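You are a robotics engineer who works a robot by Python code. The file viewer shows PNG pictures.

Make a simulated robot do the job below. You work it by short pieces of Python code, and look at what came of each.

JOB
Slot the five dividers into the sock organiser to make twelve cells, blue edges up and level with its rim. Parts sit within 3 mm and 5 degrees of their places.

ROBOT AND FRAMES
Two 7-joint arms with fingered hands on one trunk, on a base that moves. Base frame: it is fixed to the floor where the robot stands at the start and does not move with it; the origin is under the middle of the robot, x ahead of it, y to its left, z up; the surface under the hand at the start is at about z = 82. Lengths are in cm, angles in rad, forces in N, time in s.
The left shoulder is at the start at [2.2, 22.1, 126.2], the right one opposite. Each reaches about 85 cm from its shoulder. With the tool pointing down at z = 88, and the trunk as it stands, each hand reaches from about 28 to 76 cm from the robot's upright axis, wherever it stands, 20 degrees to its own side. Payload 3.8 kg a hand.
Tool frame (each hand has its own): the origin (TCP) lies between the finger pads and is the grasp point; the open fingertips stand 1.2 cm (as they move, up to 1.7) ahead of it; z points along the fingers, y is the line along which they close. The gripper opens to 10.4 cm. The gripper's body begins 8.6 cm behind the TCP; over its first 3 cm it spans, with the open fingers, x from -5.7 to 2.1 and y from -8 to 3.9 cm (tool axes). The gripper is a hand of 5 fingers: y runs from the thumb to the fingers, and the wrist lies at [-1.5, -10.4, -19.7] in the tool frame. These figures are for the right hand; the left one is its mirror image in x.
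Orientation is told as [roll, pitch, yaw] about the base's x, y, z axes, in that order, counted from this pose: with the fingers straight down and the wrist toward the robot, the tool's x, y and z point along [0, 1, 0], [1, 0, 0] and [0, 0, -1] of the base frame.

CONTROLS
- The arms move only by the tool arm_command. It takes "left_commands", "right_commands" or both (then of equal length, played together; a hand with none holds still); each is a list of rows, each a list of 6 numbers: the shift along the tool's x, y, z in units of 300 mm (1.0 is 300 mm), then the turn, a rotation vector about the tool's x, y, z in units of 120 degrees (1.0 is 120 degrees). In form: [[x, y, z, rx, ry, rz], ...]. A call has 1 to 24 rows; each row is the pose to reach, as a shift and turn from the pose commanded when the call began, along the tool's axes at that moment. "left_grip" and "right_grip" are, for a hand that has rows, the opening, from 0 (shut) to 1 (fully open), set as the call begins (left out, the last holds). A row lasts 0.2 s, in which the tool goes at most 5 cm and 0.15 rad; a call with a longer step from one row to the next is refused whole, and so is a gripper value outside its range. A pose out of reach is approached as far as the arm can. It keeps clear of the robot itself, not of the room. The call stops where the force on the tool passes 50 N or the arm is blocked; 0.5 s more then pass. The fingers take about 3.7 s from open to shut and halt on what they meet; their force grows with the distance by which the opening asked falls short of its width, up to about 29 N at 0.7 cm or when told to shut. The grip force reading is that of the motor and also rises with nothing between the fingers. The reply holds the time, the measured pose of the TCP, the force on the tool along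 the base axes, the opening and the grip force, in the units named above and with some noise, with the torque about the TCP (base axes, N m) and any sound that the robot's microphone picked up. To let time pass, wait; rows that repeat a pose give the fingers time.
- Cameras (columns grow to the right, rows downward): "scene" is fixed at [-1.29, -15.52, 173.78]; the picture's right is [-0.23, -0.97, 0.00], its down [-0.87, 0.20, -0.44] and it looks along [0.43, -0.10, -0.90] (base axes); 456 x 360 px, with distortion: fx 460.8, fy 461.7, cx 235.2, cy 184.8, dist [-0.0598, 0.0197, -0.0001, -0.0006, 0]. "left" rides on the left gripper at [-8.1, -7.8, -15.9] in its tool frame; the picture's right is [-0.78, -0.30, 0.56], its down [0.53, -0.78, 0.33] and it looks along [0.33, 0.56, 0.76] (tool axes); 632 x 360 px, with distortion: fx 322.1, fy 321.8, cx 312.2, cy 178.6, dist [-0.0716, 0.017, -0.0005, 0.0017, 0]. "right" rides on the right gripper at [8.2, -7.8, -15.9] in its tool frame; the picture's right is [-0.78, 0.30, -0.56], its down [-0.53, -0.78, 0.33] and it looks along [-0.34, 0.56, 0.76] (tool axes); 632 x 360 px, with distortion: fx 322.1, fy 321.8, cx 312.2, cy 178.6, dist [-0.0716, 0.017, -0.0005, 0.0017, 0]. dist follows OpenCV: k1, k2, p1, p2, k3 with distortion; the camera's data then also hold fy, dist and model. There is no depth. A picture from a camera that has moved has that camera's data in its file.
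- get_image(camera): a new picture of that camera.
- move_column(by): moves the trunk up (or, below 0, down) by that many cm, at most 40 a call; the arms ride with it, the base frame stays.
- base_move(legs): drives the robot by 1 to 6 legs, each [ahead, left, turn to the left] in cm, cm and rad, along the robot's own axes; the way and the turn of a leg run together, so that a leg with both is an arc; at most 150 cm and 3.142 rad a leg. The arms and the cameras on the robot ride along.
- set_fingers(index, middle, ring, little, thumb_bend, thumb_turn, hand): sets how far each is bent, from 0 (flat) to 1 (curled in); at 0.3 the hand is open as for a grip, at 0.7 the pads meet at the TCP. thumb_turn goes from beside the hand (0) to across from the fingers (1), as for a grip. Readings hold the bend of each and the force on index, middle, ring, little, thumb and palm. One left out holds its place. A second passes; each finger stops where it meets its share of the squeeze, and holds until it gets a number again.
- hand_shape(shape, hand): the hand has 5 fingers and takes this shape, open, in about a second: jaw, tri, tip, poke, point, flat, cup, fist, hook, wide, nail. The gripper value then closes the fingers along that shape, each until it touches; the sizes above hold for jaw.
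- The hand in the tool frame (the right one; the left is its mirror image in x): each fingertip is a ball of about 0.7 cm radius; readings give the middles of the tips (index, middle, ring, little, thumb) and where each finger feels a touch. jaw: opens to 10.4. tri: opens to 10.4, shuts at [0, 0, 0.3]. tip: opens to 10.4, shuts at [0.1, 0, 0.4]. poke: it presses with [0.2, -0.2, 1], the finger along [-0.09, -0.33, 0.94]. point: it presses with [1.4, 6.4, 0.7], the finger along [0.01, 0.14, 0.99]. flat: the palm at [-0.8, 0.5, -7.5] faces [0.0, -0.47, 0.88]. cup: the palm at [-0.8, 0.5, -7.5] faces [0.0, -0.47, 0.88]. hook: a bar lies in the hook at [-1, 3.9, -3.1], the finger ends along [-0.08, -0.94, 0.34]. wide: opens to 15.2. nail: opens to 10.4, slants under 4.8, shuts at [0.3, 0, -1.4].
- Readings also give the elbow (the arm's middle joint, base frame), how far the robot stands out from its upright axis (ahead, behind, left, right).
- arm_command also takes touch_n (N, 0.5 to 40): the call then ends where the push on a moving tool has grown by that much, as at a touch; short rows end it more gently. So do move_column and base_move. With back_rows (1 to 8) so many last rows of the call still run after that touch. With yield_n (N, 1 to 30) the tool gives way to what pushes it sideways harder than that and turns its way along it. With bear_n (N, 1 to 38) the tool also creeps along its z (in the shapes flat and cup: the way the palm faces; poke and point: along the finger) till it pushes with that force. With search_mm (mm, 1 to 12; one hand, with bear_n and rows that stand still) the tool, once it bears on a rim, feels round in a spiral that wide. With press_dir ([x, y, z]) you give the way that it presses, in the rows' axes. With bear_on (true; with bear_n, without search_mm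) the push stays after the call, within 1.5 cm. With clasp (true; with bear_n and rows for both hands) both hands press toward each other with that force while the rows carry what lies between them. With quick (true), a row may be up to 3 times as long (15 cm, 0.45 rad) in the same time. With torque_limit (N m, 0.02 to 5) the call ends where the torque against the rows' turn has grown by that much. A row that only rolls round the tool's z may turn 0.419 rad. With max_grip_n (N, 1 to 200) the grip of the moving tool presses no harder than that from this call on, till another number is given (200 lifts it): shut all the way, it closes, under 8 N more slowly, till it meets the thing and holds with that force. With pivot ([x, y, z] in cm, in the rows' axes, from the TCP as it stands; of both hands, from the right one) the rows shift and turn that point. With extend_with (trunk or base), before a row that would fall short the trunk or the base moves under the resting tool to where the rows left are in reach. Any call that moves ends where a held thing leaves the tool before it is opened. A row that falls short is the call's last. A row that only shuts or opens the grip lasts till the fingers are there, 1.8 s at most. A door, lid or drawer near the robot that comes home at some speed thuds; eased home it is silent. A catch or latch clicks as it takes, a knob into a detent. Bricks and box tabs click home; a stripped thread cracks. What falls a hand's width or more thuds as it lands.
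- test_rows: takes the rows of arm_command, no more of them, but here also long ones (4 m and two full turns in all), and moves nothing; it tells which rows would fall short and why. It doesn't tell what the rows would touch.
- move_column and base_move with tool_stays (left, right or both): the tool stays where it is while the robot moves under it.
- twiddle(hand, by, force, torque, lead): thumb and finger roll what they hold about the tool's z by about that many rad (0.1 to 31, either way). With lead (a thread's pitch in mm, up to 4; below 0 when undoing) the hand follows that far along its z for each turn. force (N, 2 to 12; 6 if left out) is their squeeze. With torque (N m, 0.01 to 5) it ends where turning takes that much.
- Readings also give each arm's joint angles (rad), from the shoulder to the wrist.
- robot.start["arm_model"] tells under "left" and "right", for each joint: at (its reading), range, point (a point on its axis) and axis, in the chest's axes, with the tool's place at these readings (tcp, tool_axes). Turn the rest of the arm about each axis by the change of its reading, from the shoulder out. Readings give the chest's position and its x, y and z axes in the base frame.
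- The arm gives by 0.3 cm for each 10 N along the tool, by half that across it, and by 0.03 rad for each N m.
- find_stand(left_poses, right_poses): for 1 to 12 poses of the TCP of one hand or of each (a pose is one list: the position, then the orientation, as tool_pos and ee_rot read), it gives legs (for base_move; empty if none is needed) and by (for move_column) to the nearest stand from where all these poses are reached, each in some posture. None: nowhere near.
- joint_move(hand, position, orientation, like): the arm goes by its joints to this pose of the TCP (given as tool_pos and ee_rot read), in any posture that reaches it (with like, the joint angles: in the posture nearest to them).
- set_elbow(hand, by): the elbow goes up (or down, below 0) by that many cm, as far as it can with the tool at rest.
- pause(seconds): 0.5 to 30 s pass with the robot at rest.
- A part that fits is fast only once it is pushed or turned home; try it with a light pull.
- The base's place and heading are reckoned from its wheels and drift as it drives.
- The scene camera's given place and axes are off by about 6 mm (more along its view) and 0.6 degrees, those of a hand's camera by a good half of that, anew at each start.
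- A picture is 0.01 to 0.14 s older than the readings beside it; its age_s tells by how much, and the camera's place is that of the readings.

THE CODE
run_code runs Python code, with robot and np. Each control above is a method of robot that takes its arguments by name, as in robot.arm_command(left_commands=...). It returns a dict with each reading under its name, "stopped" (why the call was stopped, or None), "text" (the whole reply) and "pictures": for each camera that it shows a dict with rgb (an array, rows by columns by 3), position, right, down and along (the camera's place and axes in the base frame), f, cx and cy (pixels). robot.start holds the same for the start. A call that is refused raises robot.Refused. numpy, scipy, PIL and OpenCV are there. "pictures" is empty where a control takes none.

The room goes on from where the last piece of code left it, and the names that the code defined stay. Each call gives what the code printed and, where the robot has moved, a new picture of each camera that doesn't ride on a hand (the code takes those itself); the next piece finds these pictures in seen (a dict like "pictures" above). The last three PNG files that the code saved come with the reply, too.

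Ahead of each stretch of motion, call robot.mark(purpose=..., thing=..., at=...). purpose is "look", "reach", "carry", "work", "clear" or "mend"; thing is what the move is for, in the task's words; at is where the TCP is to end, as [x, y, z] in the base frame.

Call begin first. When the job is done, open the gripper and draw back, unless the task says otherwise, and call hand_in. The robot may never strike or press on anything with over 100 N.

Request:
begin()

```text
The code runs in /workdir/runs/start0.
clock: 0.0
left_tool_pos: [35.93, -6.13, 103.55]
left_ee_rot: [-0.001, 0.001, 0.001]
left_wrist_force: [-0.1, 0.0, -0.4]
left_ft_torque: [-0.01, 0.03, 0.0]
left_gripper_width: 10.36
left_gripper_force: 0.1
left_shape: jaw
left_bend: [0.3, 0.3, 0.3, 0.3, 0.3, 0.97]
left_finger forces: [0.1, 0.1, 0.0, 0.1, 0.0, 0.0]
left_fingertips: [[-0.58, 5.74, 0.3], [1.12, 5.91, 0.39], [2.74, 6.0, -0.01], [4.31, 5.69, -1.9], [-0.06, -5.93, 0.25]]
left_joint angles: [0.342, -0.187, -0.852, 2.122, -0.415, -1.991, 0.621]
left_elbow: [12.52, 14.49, 99.84]
right_tool_pos: [35.26, -36.92, 112.49]
right_ee_rot: [0.002, 0.0, 0.001]
right_wrist_force: [0.4, -0.3, -1.0]
right_ft_torque: [0.01, 0.05, 0.03]
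right_gripper_width: 10.41
right_gripper_force: 0.1
right_shape: jaw
right_bend: [0.3, 0.3, 0.3, 0.3, 0.3, 0.97]
right_finger forces: [0.0, 0.0, 0.1, 0.0, 0.0, 0.0]
right_fingertips: [[0.63, 5.79, 0.25], [-1.05, 5.93, 0.45], [-2.77, 5.88, 0.03], [-4.31, 5.68, -1.88], [0.06, -5.82, 0.24]]
right_joint angles: [0.733, 2.204, -0.686, 2.389, 1.662, -0.714, 0.529]
right_elbow: [-6.13, -46.82, 139.69]
trunk travel left (down, up): [-33.5, 12.2]
robot x, y, heading: [0.15, -0.05, 0.001]
stands out: [43.5, 35.5, 32.9, 54.3]
chest position: [-1.8, -0.08, 126.36]
chest axes: [[0.9992, 0.0, -0.0407], [0.0, 1.0, 0.0001], [0.0407, -0.0001, 0.9992]]
at 0 s; pictures: scene
```

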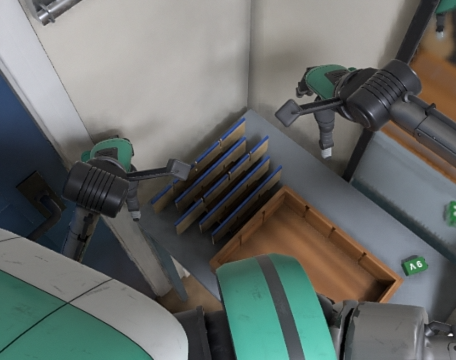

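```python
import cv2, pickle, json
from PIL import Image
print(robot.start.keys())
for k,v in robot.start.items():
    if k not in ('pictures','text'): print(k, v)
P={}
for c in ['scene','left','right']:
    r=robot.get_image(camera=c)
    p=r['pictures'][c]; P[c]=p
    print(c,{k:v for k,v in p.items() if k!='rgb'})
    im=Image.fromarray(p['rgb']); im.resize((im.width*3,im.height*3) if c=='scene' else (im.width*2,im.height*2),Image.LANCZOS).save(f'{c}.png')
```

```text
dict_keys(['stopped', 'text', 'clock', 'left_tool_pos', 'left_ee_rot', 'left_wrist_force', 'left_ft_torque', 'left_gripper_width', 'left_gripper_force', 'left_shape', 'left_bend', 'left_finger forces', 'left_fingertips', 'left_joint angles', 'left_elbow', 'right_tool_pos', 'right_ee_rot', 'right_wrist_force', 'right_ft_torque', 'right_gripper_width', 'right_gripper_force', 'right_shape', 'right_bend', 'right_finger forces', 'right_fingertips', 'right_joint angles', 'right_elbow', 'trunk travel left (down, up)', 'robot x, y, heading', 'stands out', 'chest position', 'chest axes', 'pictures', 'arm_model'])
stopped None
clock 0.0
left_tool_pos [35.93, -6.13, 103.55]
left_ee_rot [-0.001, 0.001, 0.001]
left_wrist_force [-0.1, 0.0, -0.4]
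left_ft_torque [-0.01, 0.03, 0.0]
left_gripper_width 10.36
left_gripper_force 0.1
left_shape jaw
left_bend [0.3, 0.3, 0.3, 0.3, 0.3, 0.97]
left_finger forces [0.1, 0.1, 0.0, 0.1, 0.0, 0.0]
left_fingertips [[-0.58, 5.74, 0.3], [1.12, 5.91, 0.39], [2.74, 6.0, -0.01], [4.31, 5.69, -1.9], [-0.06, -5.93, 0.25]]
left_joint angles [0.342, -0.187, -0.852, 2.122, -0.415, -1.991, 0.621]
left_elbow [12.52, 14.49, 99.84]
right_tool_pos [35.26, -36.92, 112.49]
right_ee_rot [0.002, 0.0, 0.001]
right_wrist_force [0.4, -0.3, -1.0]
right_ft_torque [0.01, 0.05, 0.03]
right_gripper_width 10.41
right_gripper_force 0.1
right_shape jaw
right_bend [0.3, 0.3, 0.3, 0.3, 0.3, 0.97]
right_finger forces [0.0, 0.0, 0.1, 0.0, 0.0, 0.0]
right_fingertips [[0.63, 5.79, 0.25], [-1.05, 5.93, 0.45], [-2.77, 5.88, 0.03], [-4.31, 5.68, -1.88], [0.06, -5.82, 0.24]]
right_joint angles [0.733, 2.204, -0.686, 2.389, 1.662, -0.714, 0.529]
right_elbow [-6.13, -46.82, 139.69]
trunk travel left (down, up) [-33.5, 12.2]
robot x, y, heading [0.15, -0.05, 0.001]
stands out [43.5, 35.5, 32.9, 54.3]
chest position [-1.8, -0.08, 126.36]
chest axes [[0.9992, 0.0, -0.0407], [0.0, 1.0, 0.0001], [0.0407, -0.0001, 0.9992]]
arm_model {'left': {'at': [0.34261, -0.18727, -0.85155, 2.12267, -0.41626, -1.99125, 0.62186], 'range': [[-1.15192, 2.96706], [-0.40143, 2.56563], [-2.56563, 2.56563], [0.03491, 2.51327], [-2.86234, 2.86234], [-2.00713, 2.00713], [-3.00197, 3.00197]], 'point': [[3.99, 15.22, 0.02], [3.99, 22.13, 0.02], [6.88, 20.49, -8.08], [15.32, 14.5, -25.95], [20.35, 7.3, -19.49], [27.38, -4.55, -1.95], [30.87, -4.56, -6.21]], 'axis': [[0.0, -1.0, 0.0001], [0.9419, 0.0, 0.336], [-0.3301, 0.1863, 0.9254], [-0.7498, -0.6473, -0.1371], [-0.3152, 0.5317, -0.7861], [-0.4506, -0.8129, -0.3691], [-0.6339, 0.0002, 0.7734]], 'slides':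 [False, False, False, False, False, False, False], 'tcp': [38.62, -6.06, -21.24], 'tool_axes': [[0.0, 1.0, -0.0002], [0.9992, 0.0, 0.0408], [0.0408, -0.0002, -0.9992]]}, 'right': {'at': [0.73286, 2.20383, -0.68626, 2.38848, 1.66155, -0.71401, 0.52936], 'range': [[-1.15192, 2.96706], [-0.40143, 2.56563], [-2.56563, 2.56563], [0.03491, 2.51327], [-2.86234, 2.86234], [-2.00713, 2.00713], [-3.00197, 3.00197]], 'point': [[3.99, -15.19, 0.03], [3.99, -22.09, 0.03], [0.52, -29.16, 3.88], [-4.86, -46.74, 13.28], [5.93, -45.7, 12.09], [26.35, -38.3, 7.04], [29.84, -38.29, 2.78]], 'axis': [[0.0, -1.0, 0.0001], [-0.7432, -0.0001, -0.669], [-0.3958, -0.8062, 0.4398], [0.0536, 0.4578, 0.8874], [0.9157, 0.3318, -0.2265], [0.3917, -0.8629, 0.3193], [0.6334, 0.0012, -0.7738]], 'slides': [False, False, False, False, False, False, False], 'tcp': [37.58, -36.78, -12.25], 'tool_axes': [[-0.0011, 1.0, 0.0006], [0.9992, 0.0011, 0.0402], [0.0402, 0.0007, -0.9992]]}}
scene {'position': array([ -1.29, -15.52, 173.78]), 'right': array([-0.228 , -0.9737,  0.    ]), 'down': array([-0.874 ,  0.2046, -0.4407]), 'along': array([ 0.4291, -0.1005, -0.8976]), 'f': 460.8, 'cx': 235.2, 'cy': 184.8, 'fy': 461.7, 'dist': array([-0.0598,  0.0197, -0.0001, -0.0006,  0.    ]), 'model': 'radial', 'age_s': 0.102}
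left {'position': array([ 27.97, -14.26, 119.44]), 'right': array([-0.2962, -0.776 , -0.5569]), 'down': array([-0.7767,  0.5349, -0.3323]), 'along': array([ 0.5558,  0.3341, -0.7612]), 'f': 322.1, 'cx': 312.2, 'cy': 178.6, 'fy': 321.8, 'dist': array([-0.0716,  0.017 , -0.0005,  0.0017,  0.    ]), 'model': 'radial', 'age_s': 0.033}
right {'position': array([ 27.31, -28.76, 128.4 ]), 'right': array([ 0.2975, -0.7768,  0.5551]), 'down': array([-0.7766, -0.535 , -0.3326]), 'along': array([ 0.5553, -0.3322, -0.7625]), 'f': 322.1, 'cx': 312.2, 'cy': 178.6, 'fy': 321.8, 'dist': array([-0.0716,  0.017 , -0.0005,  0.0017,  0.    ]), 'model': 'radial', 'age_s': 0.038}
at 0 s; pictures: scene.png, left.png, right.png
```

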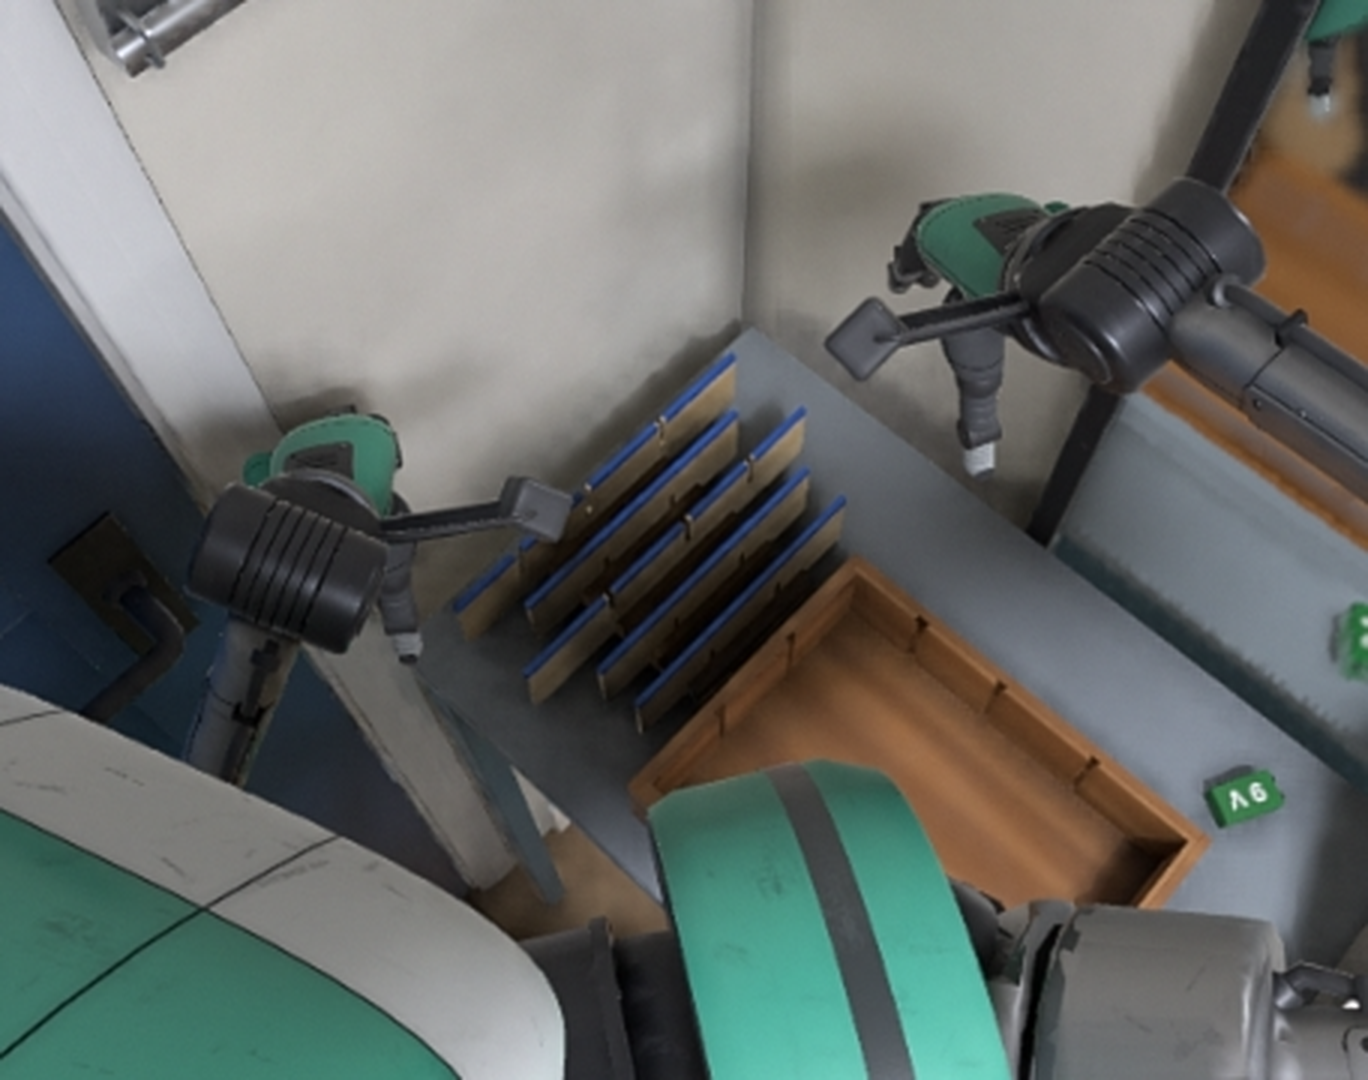

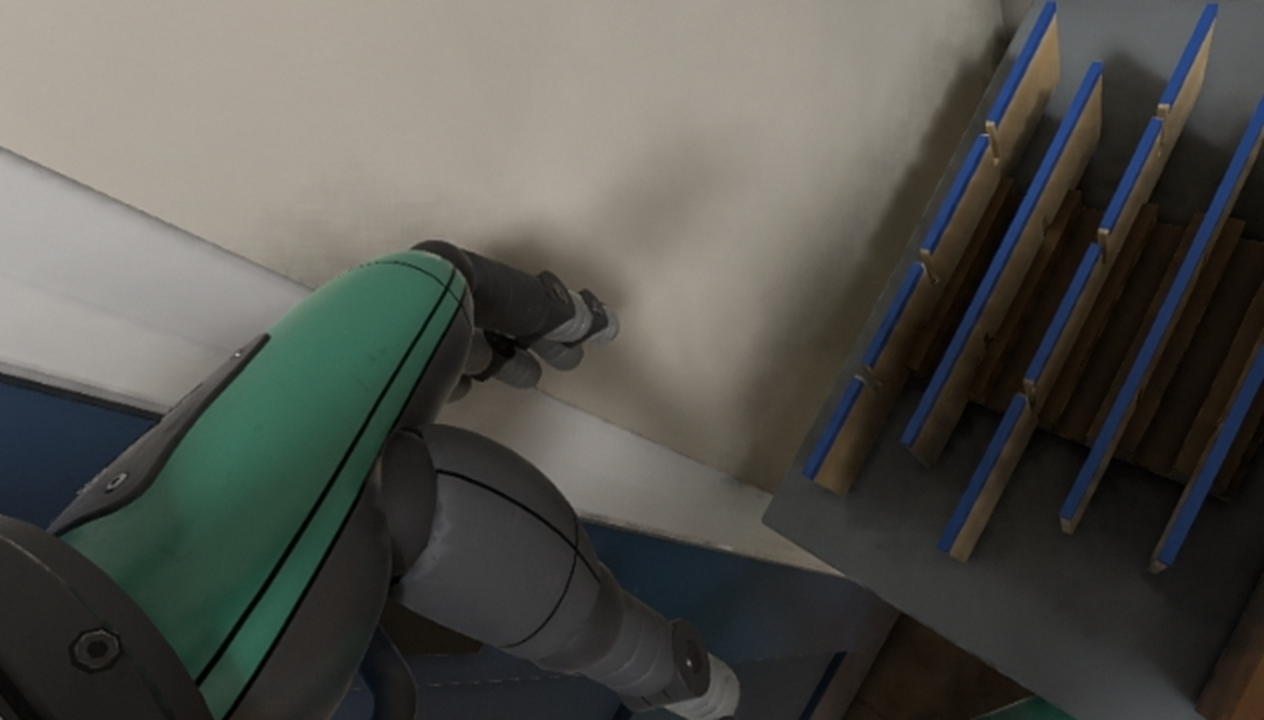

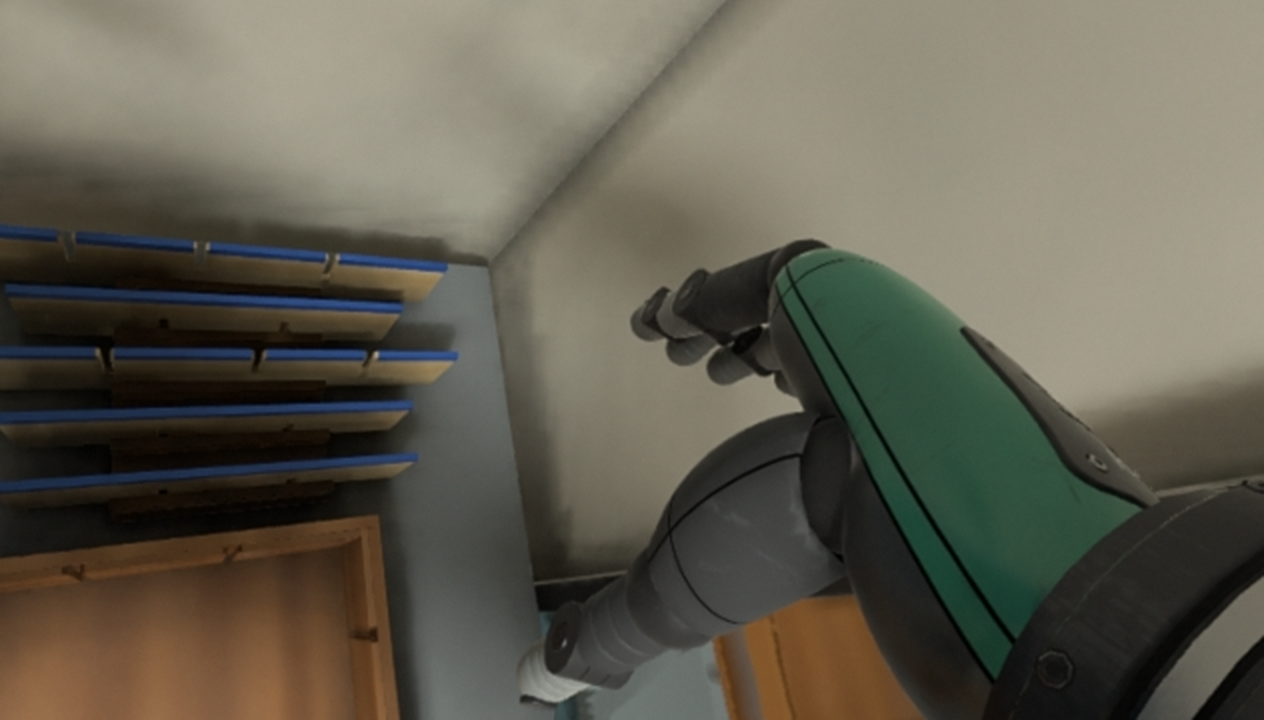

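```python
from scipy.spatial.transform import Rotation as Rot
from scipy.optimize import least_squares
from PIL import ImageDraw
def KD(p): return np.array([[p['f'],0,p['cx']],[0,p['fy'],p['cy']],[0,0,1.]]), np.array(p['dist'],float)
def Rc(p):
    M=np.array([p['right'],p['down'],p['along']]).T
    u,s,vt=np.linalg.svd(M); return u@vt
def ray(p,uv):
    K,D=KD(p); n=cv2.undistortPoints(np.array([[uv]],float),K,D)[0,0]
    d=Rc(p)@np.array([n[0],n[1],1]); return np.array(p['position'],float), d/np.linalg.norm(d)
def proj(p,X):
    K,D=KD(p); X=np.atleast_2d(np.array(X,float)); Xc=(X-p['position'])@Rc(p)
    return cv2.projectPoints(Xc,np.zeros(3),np.zeros(3),K,D)[0][:,0]
def onz(p,uv,z):
    o,d=ray(p,uv); return o+d*(z-o[2])/d[2]
def tri(obs):
    A=np.zeros((3,3));b=np.zeros(3)
    for p,uv in obs:
        o,d=ray(p,uv); M=np.eye(3)-np.outer(d,d); A+=M;b+=M@o
    X=np.linalg.solve(A,b); return X,[np.round(proj(p,X)[0]-uv,1) for p,uv in obs]
def crop(p,box,s,name,gain=1.0,gamma=1.0,pts=None,lines=None,grid=10):
    x0,y0,x1,y1=box
    a=p['rgb'][y0:y1,x0:x1].astype(float)/255
    a=np.clip((a**gamma)*gain,0,1)
    im=Image.fromarray((a*255).astype(np.uint8)).resize(((x1-x0)*s,(y1-y0)*s),Image.BICUBIC)
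    d=ImageDraw.Draw(im)
    f=lambda u,v:((u-x0+.5)*s,(v-y0+.5)*s)
    if grid:
        for u in range((x0//grid+1)*grid,x1,grid):
            X=f(u,0)[0]; d.line([(X,0),(X,8)],fill='yellow'); d.text((X-8,9),str(u),fill='yellow')
        for v in range((y0//grid+1)*grid,y1,grid):
            Y=f(0,v)[1]; d.line([(0,Y),(8,Y)],fill='yellow'); d.text((10,Y-5),str(v),fill='yellow')
        for u in range((x0//grid+1)*grid,x1,grid):
            for v in range((y0//grid+1)*grid,y1,grid):
                X,Y=f(u,v); d.point([(X,Y),(X+1,Y),(X,Y+1),(X+1,Y+1)],fill='yellow')
    if pts is not None:
        for u,v in proj(p,pts):
            X,Y=f(u,v); d.ellipse([X-3,Y-3,X+3,Y+3],outline='red')
    if lines is not None:
        for A,B in lines:
            L=np.linspace(A,B,12); 
            if (((L-p['position'])@Rc(p))[:,2]<1).any(): continue
            d.line([f(u,v) for u,v in proj(p,L)],fill=(0,255,0))
    im.save(name)
P0=P
crop(P['scene'],(135,100,300,260),7,'a.png',gamma=0.7)
crop(P['left'],(380,0,632,300),4,'b.png',gamma=0.7)
crop(P['right'],(0,100,280,360),5,'c.png',gamma=0.7)
```

```text
at 0 s; pictures: a.png, b.png, c.png
```

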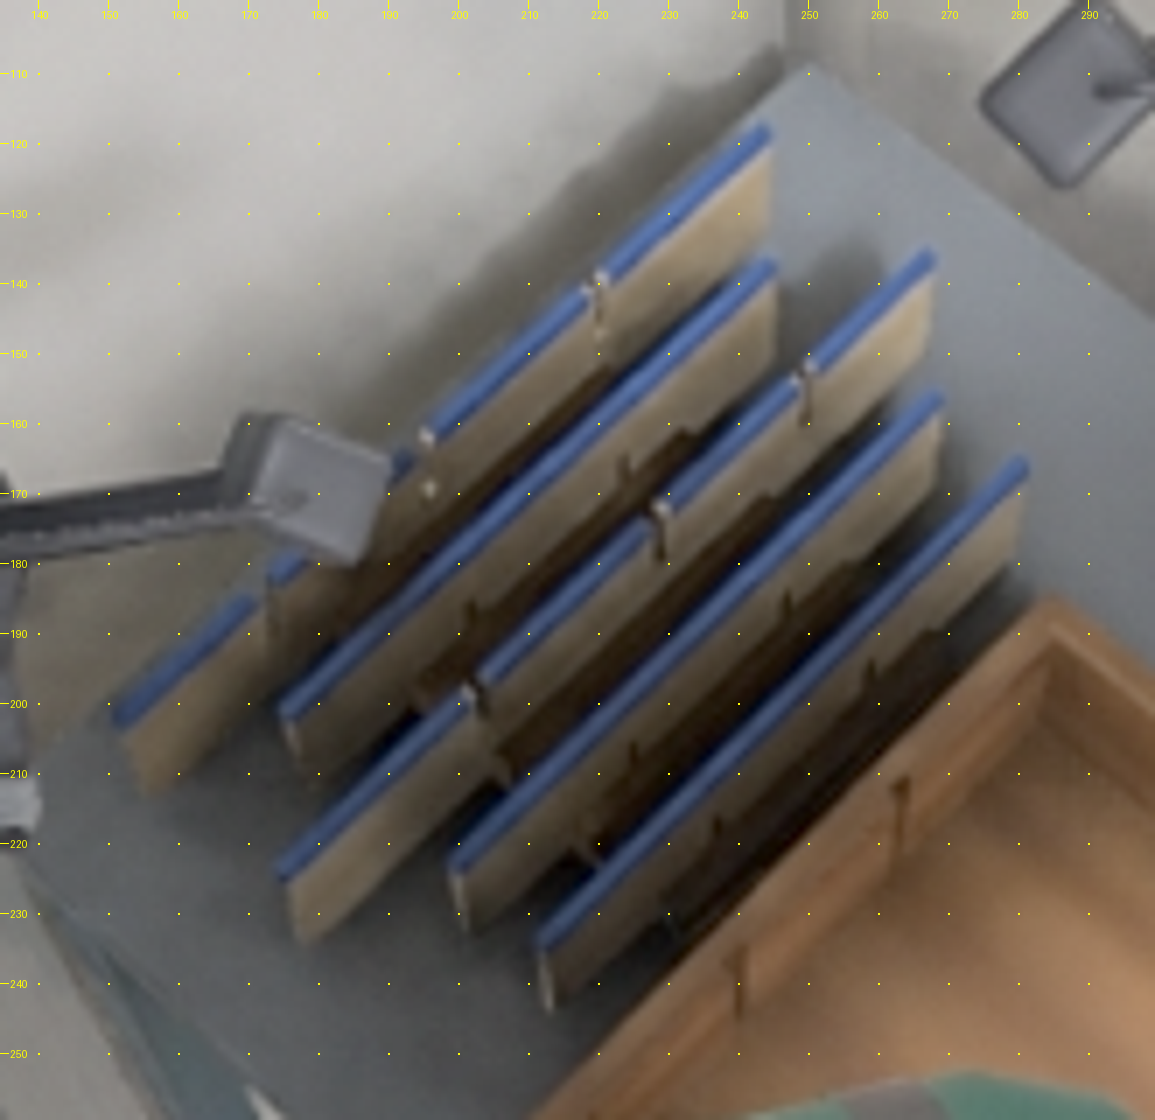

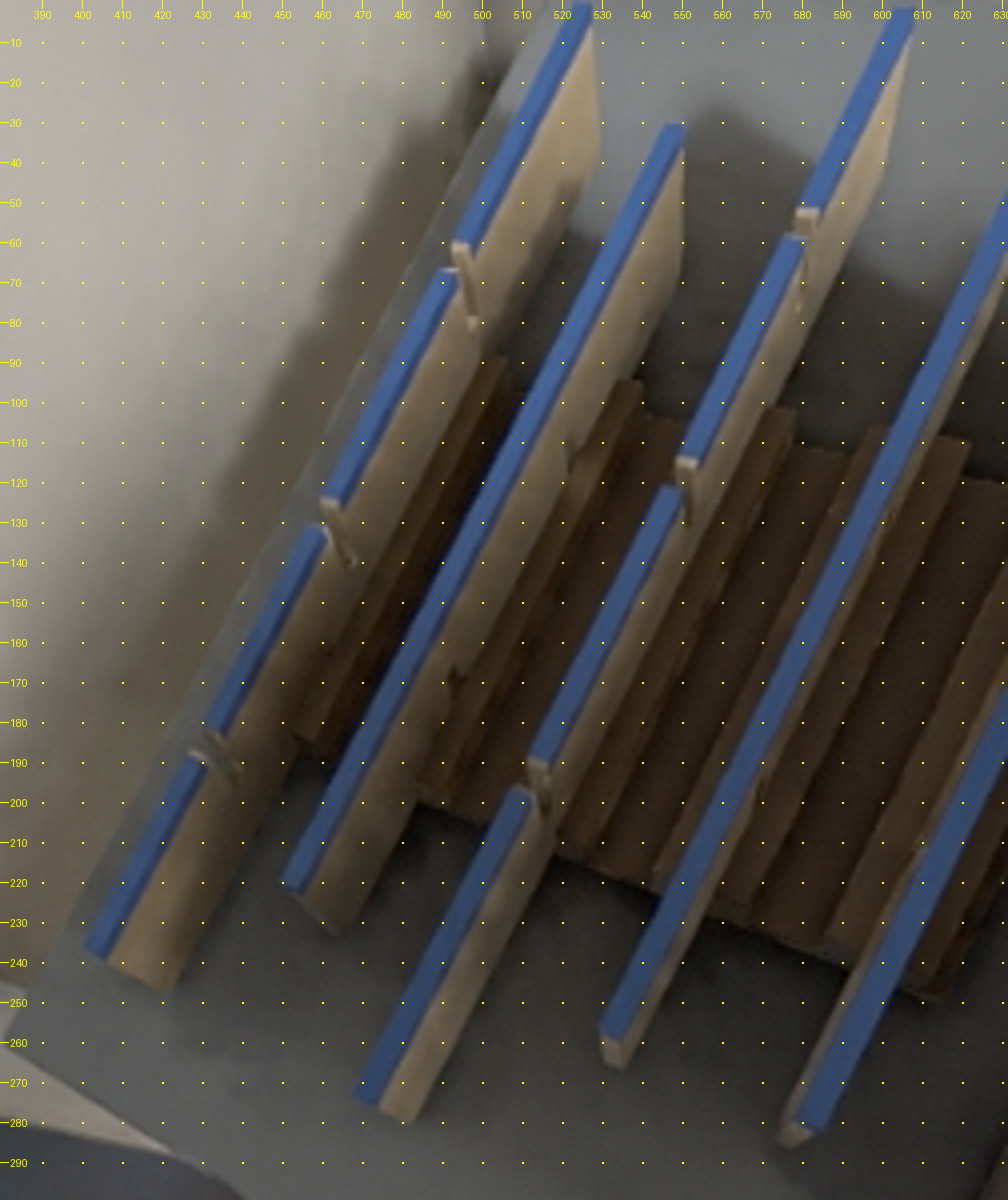

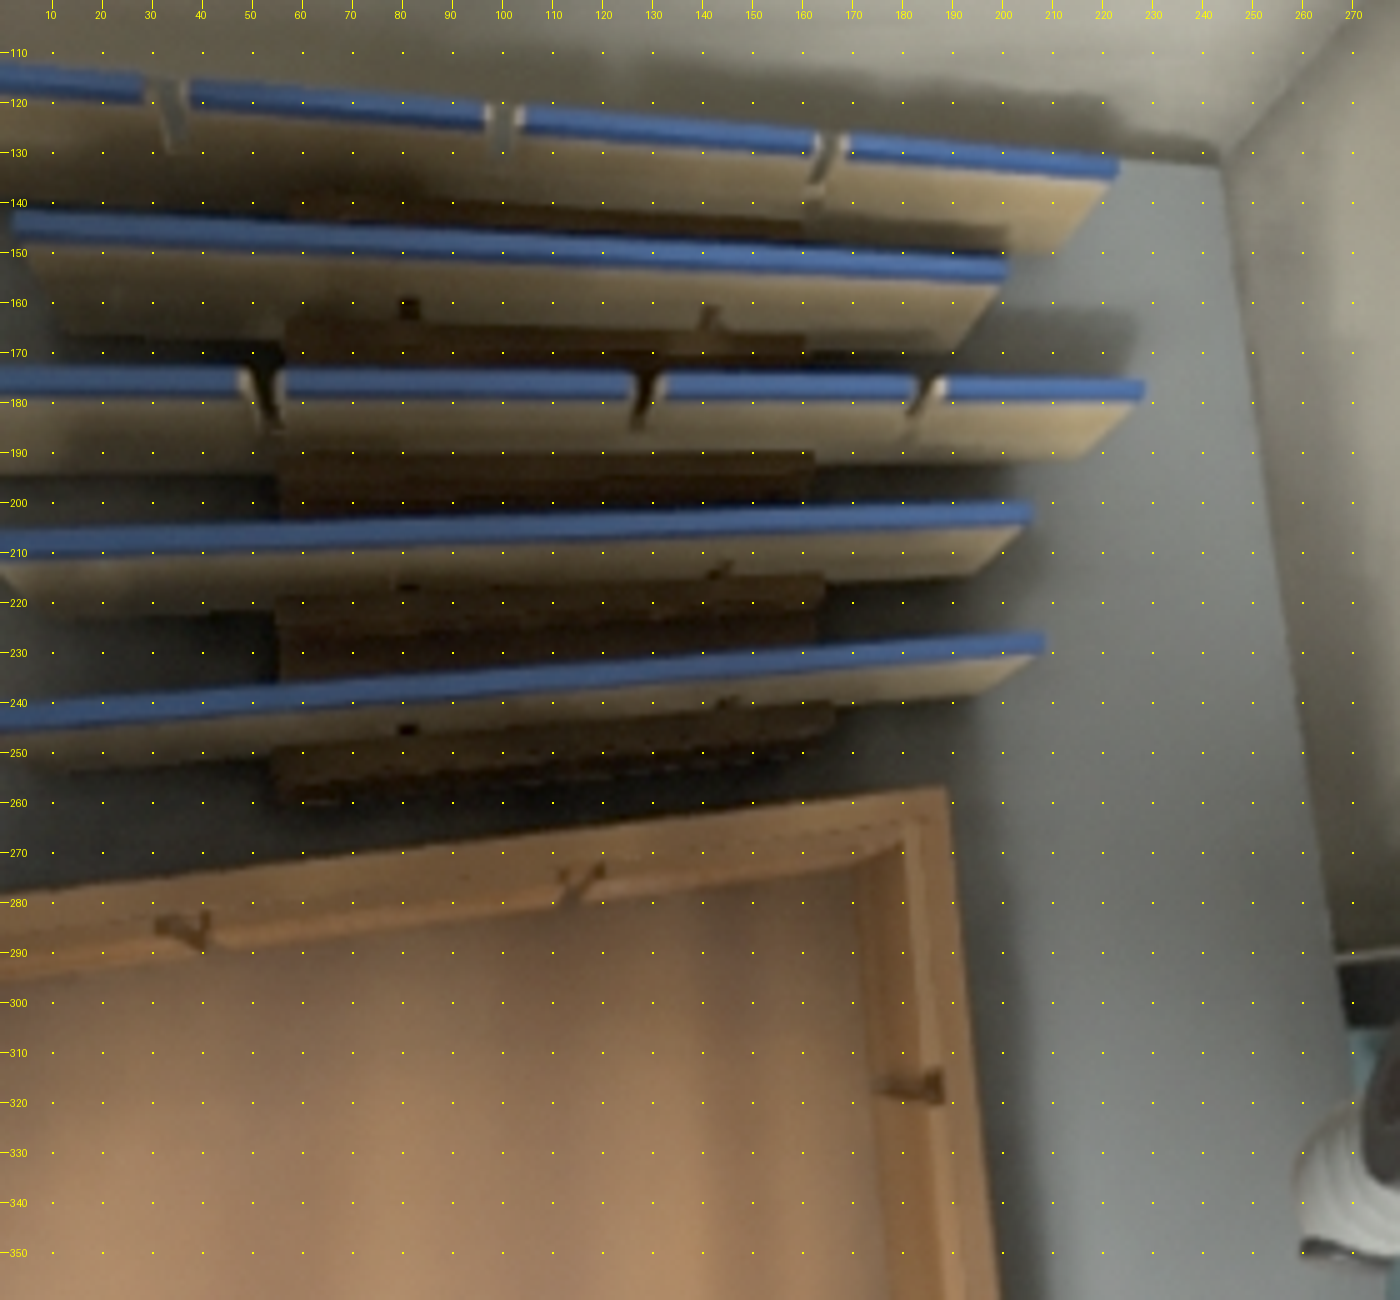

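```python
S,L,Rr=P0['scene'],P0['left'],P0['right']
feat={
'd1far':[(S,(243.8,117.5)),(L,(525.5,0.7)),(Rr,(223,132.3))],
'd1s3':[(S,(219.4,139.8)),(L,(493.3,63.3)),(Rr,(165.7,127.7))],
'd1s2':[(S,(194.7,162.7)),(L,(460.2,127.3)),(Rr,(100.4,122.3))],
'd1s1':[(S,(171.8,183.6)),(L,(430.8,185)),(Rr,(33,117))],
'd1near':[(S,(151,202.3)),(L,(402.5,237.3))],
'd2far':[(S,(244.6,136.7)),(L,(548.5,30.7)),(Rr,(201,152.7))],
'd2near':[(S,(175,201.5)),(L,(452.7,221)),(Rr,(2,143.3))],
'd3far':[(S,(267.4,135.3)),(L,(606,1.7)),(Rr,(228.2,177.3))],
'd3s3':[(S,(249.4,153)),(L,(580,55)),(Rr,(185.5,176.5))],
'd3s2':[(S,(228.2,173.2)),(L,(549.5,117.3)),(Rr,(129.2,176))],
'd3s1':[(S,(202,198.3)),(L,(512.5,192.8)),(Rr,(52,175.3))],
'd3near':[(S,(174.5,224.6)),(L,(470.7,275))],
'd4far':[(S,(268.4,155.8)),(Rr,(205.7,201.7))],
'd4near':[(S,(199.2,223.3)),(L,(532,257.5))],
'd5far':[(S,(280.8,165.3)),(Rr,(208.2,227.8))],
'd5near':[(S,(211.6,234.3)),(L,(581.3,281))],
'boxc':[(S,(284.8,184.2)),(Rr,(188.5,257))],
'tablec':[(S,(250,108.3)),(Rr,(243,133))],
}
F={}
for k,o in feat.items():
    X,e=tri(o); F[k]=X; print(k,np.round(X,2),e)
crop(S,(200,170,420,320),6,'a.png',gamma=0.8)
```

```text
d1far [ 54.14 -30.6   88.92] [array([0.7, 3.1]), array([-3.9, -2.5]), array([ 1.7, -0.8])]
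d1s3 [ 49.73 -24.13  89.  ] [array([0.7, 3. ]), array([-2.8, -2.9]), array([ 1.4, -1.5])]
d1s2 [ 45.6  -17.92  88.84] [array([0.7, 2.8]), array([-1.9, -3.3]), array([ 0.7, -1.8])]
d1s1 [ 41.98 -12.49  88.69] [array([1.1, 2.7]), array([-1.9, -3.6]), array([-0.3, -2.2])]
d1near [37.15 -8.21 92.91] [array([1.5, 1. ]), array([-4. , -1.1])]
d2far [ 49.19 -29.55  89.19] [array([0.6, 2.8]), array([-3.4, -3.5]), array([ 0.9, -0.7])]
d2near [ 37.68 -12.51  89.2 ] [array([1.3, 2.4]), array([-2.1, -4.7]), array([-2.1, -2. ])]
d3far [ 48.26 -34.3   89.3 ] [array([0.3, 3.3]), array([-3.4, -4.3]), array([ 1.4, -0.9])]
d3s3 [ 45.02 -29.52  89.33] [array([0.4, 2.7]), array([-2.7, -4.5]), array([ 0.5, -0.8])]
d3s2 [ 41.39 -24.15  89.4 ] [array([0.6, 2.5]), array([-1.9, -4.6]), array([-0.4, -1.2])]
d3s1 [ 37.27 -17.94  89.16] [array([1.3, 1.9]), array([-2.4, -4.2]), array([-1.9, -1.4])]
d3near [ 31.94 -11.65  92.7 ] [array([ 0.4, -0. ]), array([-1.1,  0.3])]
d4far [ 41.92 -32.66  93.17] [array([0.8, 0.4]), array([-0.6, -1.5])]
d4near [ 31.28 -16.05  92.36] [array([-0.5,  0.2]), array([ 1.3, -1. ])]
d5far [ 39.21 -34.37  93.45] [array([0.3, 0. ]), array([-0.4, -0.5])]
d5near [ 28.77 -17.82  91.77] [array([-0.9,  0.5]), array([ 2.3, -1.9])]
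boxc [ 35.84 -34.34  91.67] [array([-0., -0.]), array([0., 0.])]
tablec [ 61.28 -33.8   82.  ] [array([-0.2,  1.9]), array([ 2. , -1.7])]
at 0 s; pictures: a.png
```

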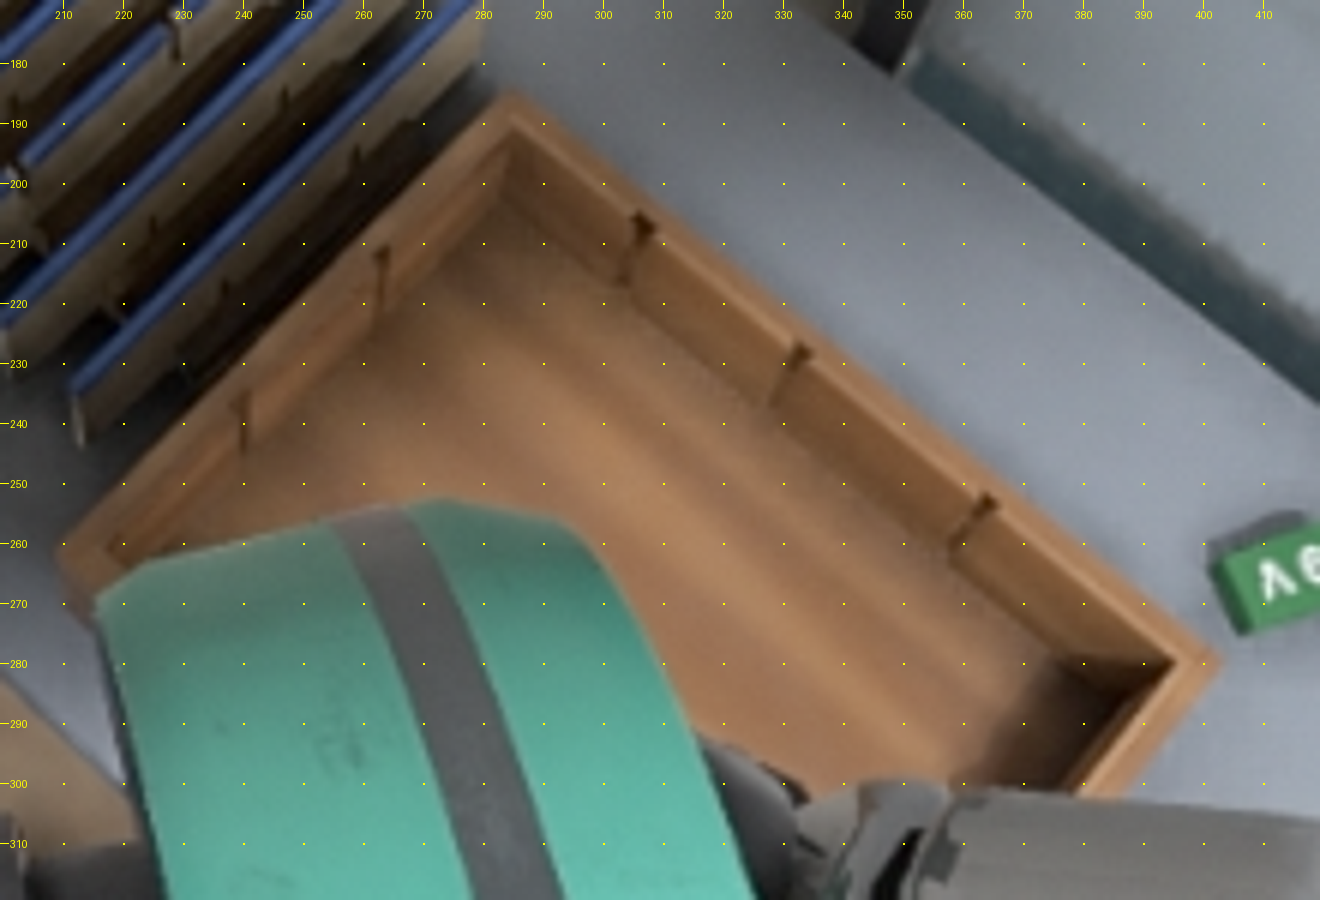

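```python
def snap(c,n=6):
    ps=[];rs=[]
    for i in range(n):
        r=robot.get_image(camera=c); ps.append(r['pictures'][c]); rs.append(r)
    p=dict(ps[0]); p['rgb']=np.mean([q['rgb'].astype(float) for q in ps],0).round().astype(np.uint8)
    for k in ['position','right','down','along']: p[k]=np.mean([q[k] for q in ps],0)
    p['cam']=c; p['r']={k:v for k,v in rs[-1].items() if k!='pictures'}
    p['sd']=np.std([q['position'] for q in ps],0)
    return p
P1={c:snap(c) for c in ['scene','left','right']}
for c in P1: print(P1[c]['position'],P1[c]['sd'],P1[c]['along'], np.abs(P1[c]['rgb'].astype(float)-P0[c]['rgb']).mean())
print(P1['right']['r'])
crop(P1['right'],(95,250,205,335),12,'a.png',gamma=0.8,gain=1.3,grid=5)
crop(P1['right'],(0,235,90,305),12,'b.png',gamma=0.6,gain=1.3,grid=5)
crop(P1['left'],(500,200,632,360),7,'c.png',gamma=0.6,gain=1.3)
```

```text
[ -1.29 -15.52 173.78] [0.00000000e+00 1.77635684e-15 0.00000000e+00] [ 0.4291 -0.1005 -0.8976] 0.6664026965562053
[ 27.97 -14.26 119.44] [0.00000000e+00 0.00000000e+00 1.42108547e-14] [ 0.5558  0.3341 -0.7612] 2.2343207923112987
[ 27.31 -28.76 128.4 ] [0. 0. 0.] [ 0.5553 -0.3322 -0.7625] 2.1663077238631034
{'stopped': None, 'text': 'taken', 'taken': ''}
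at 0 s; pictures: a.png, b.png, c.png
```

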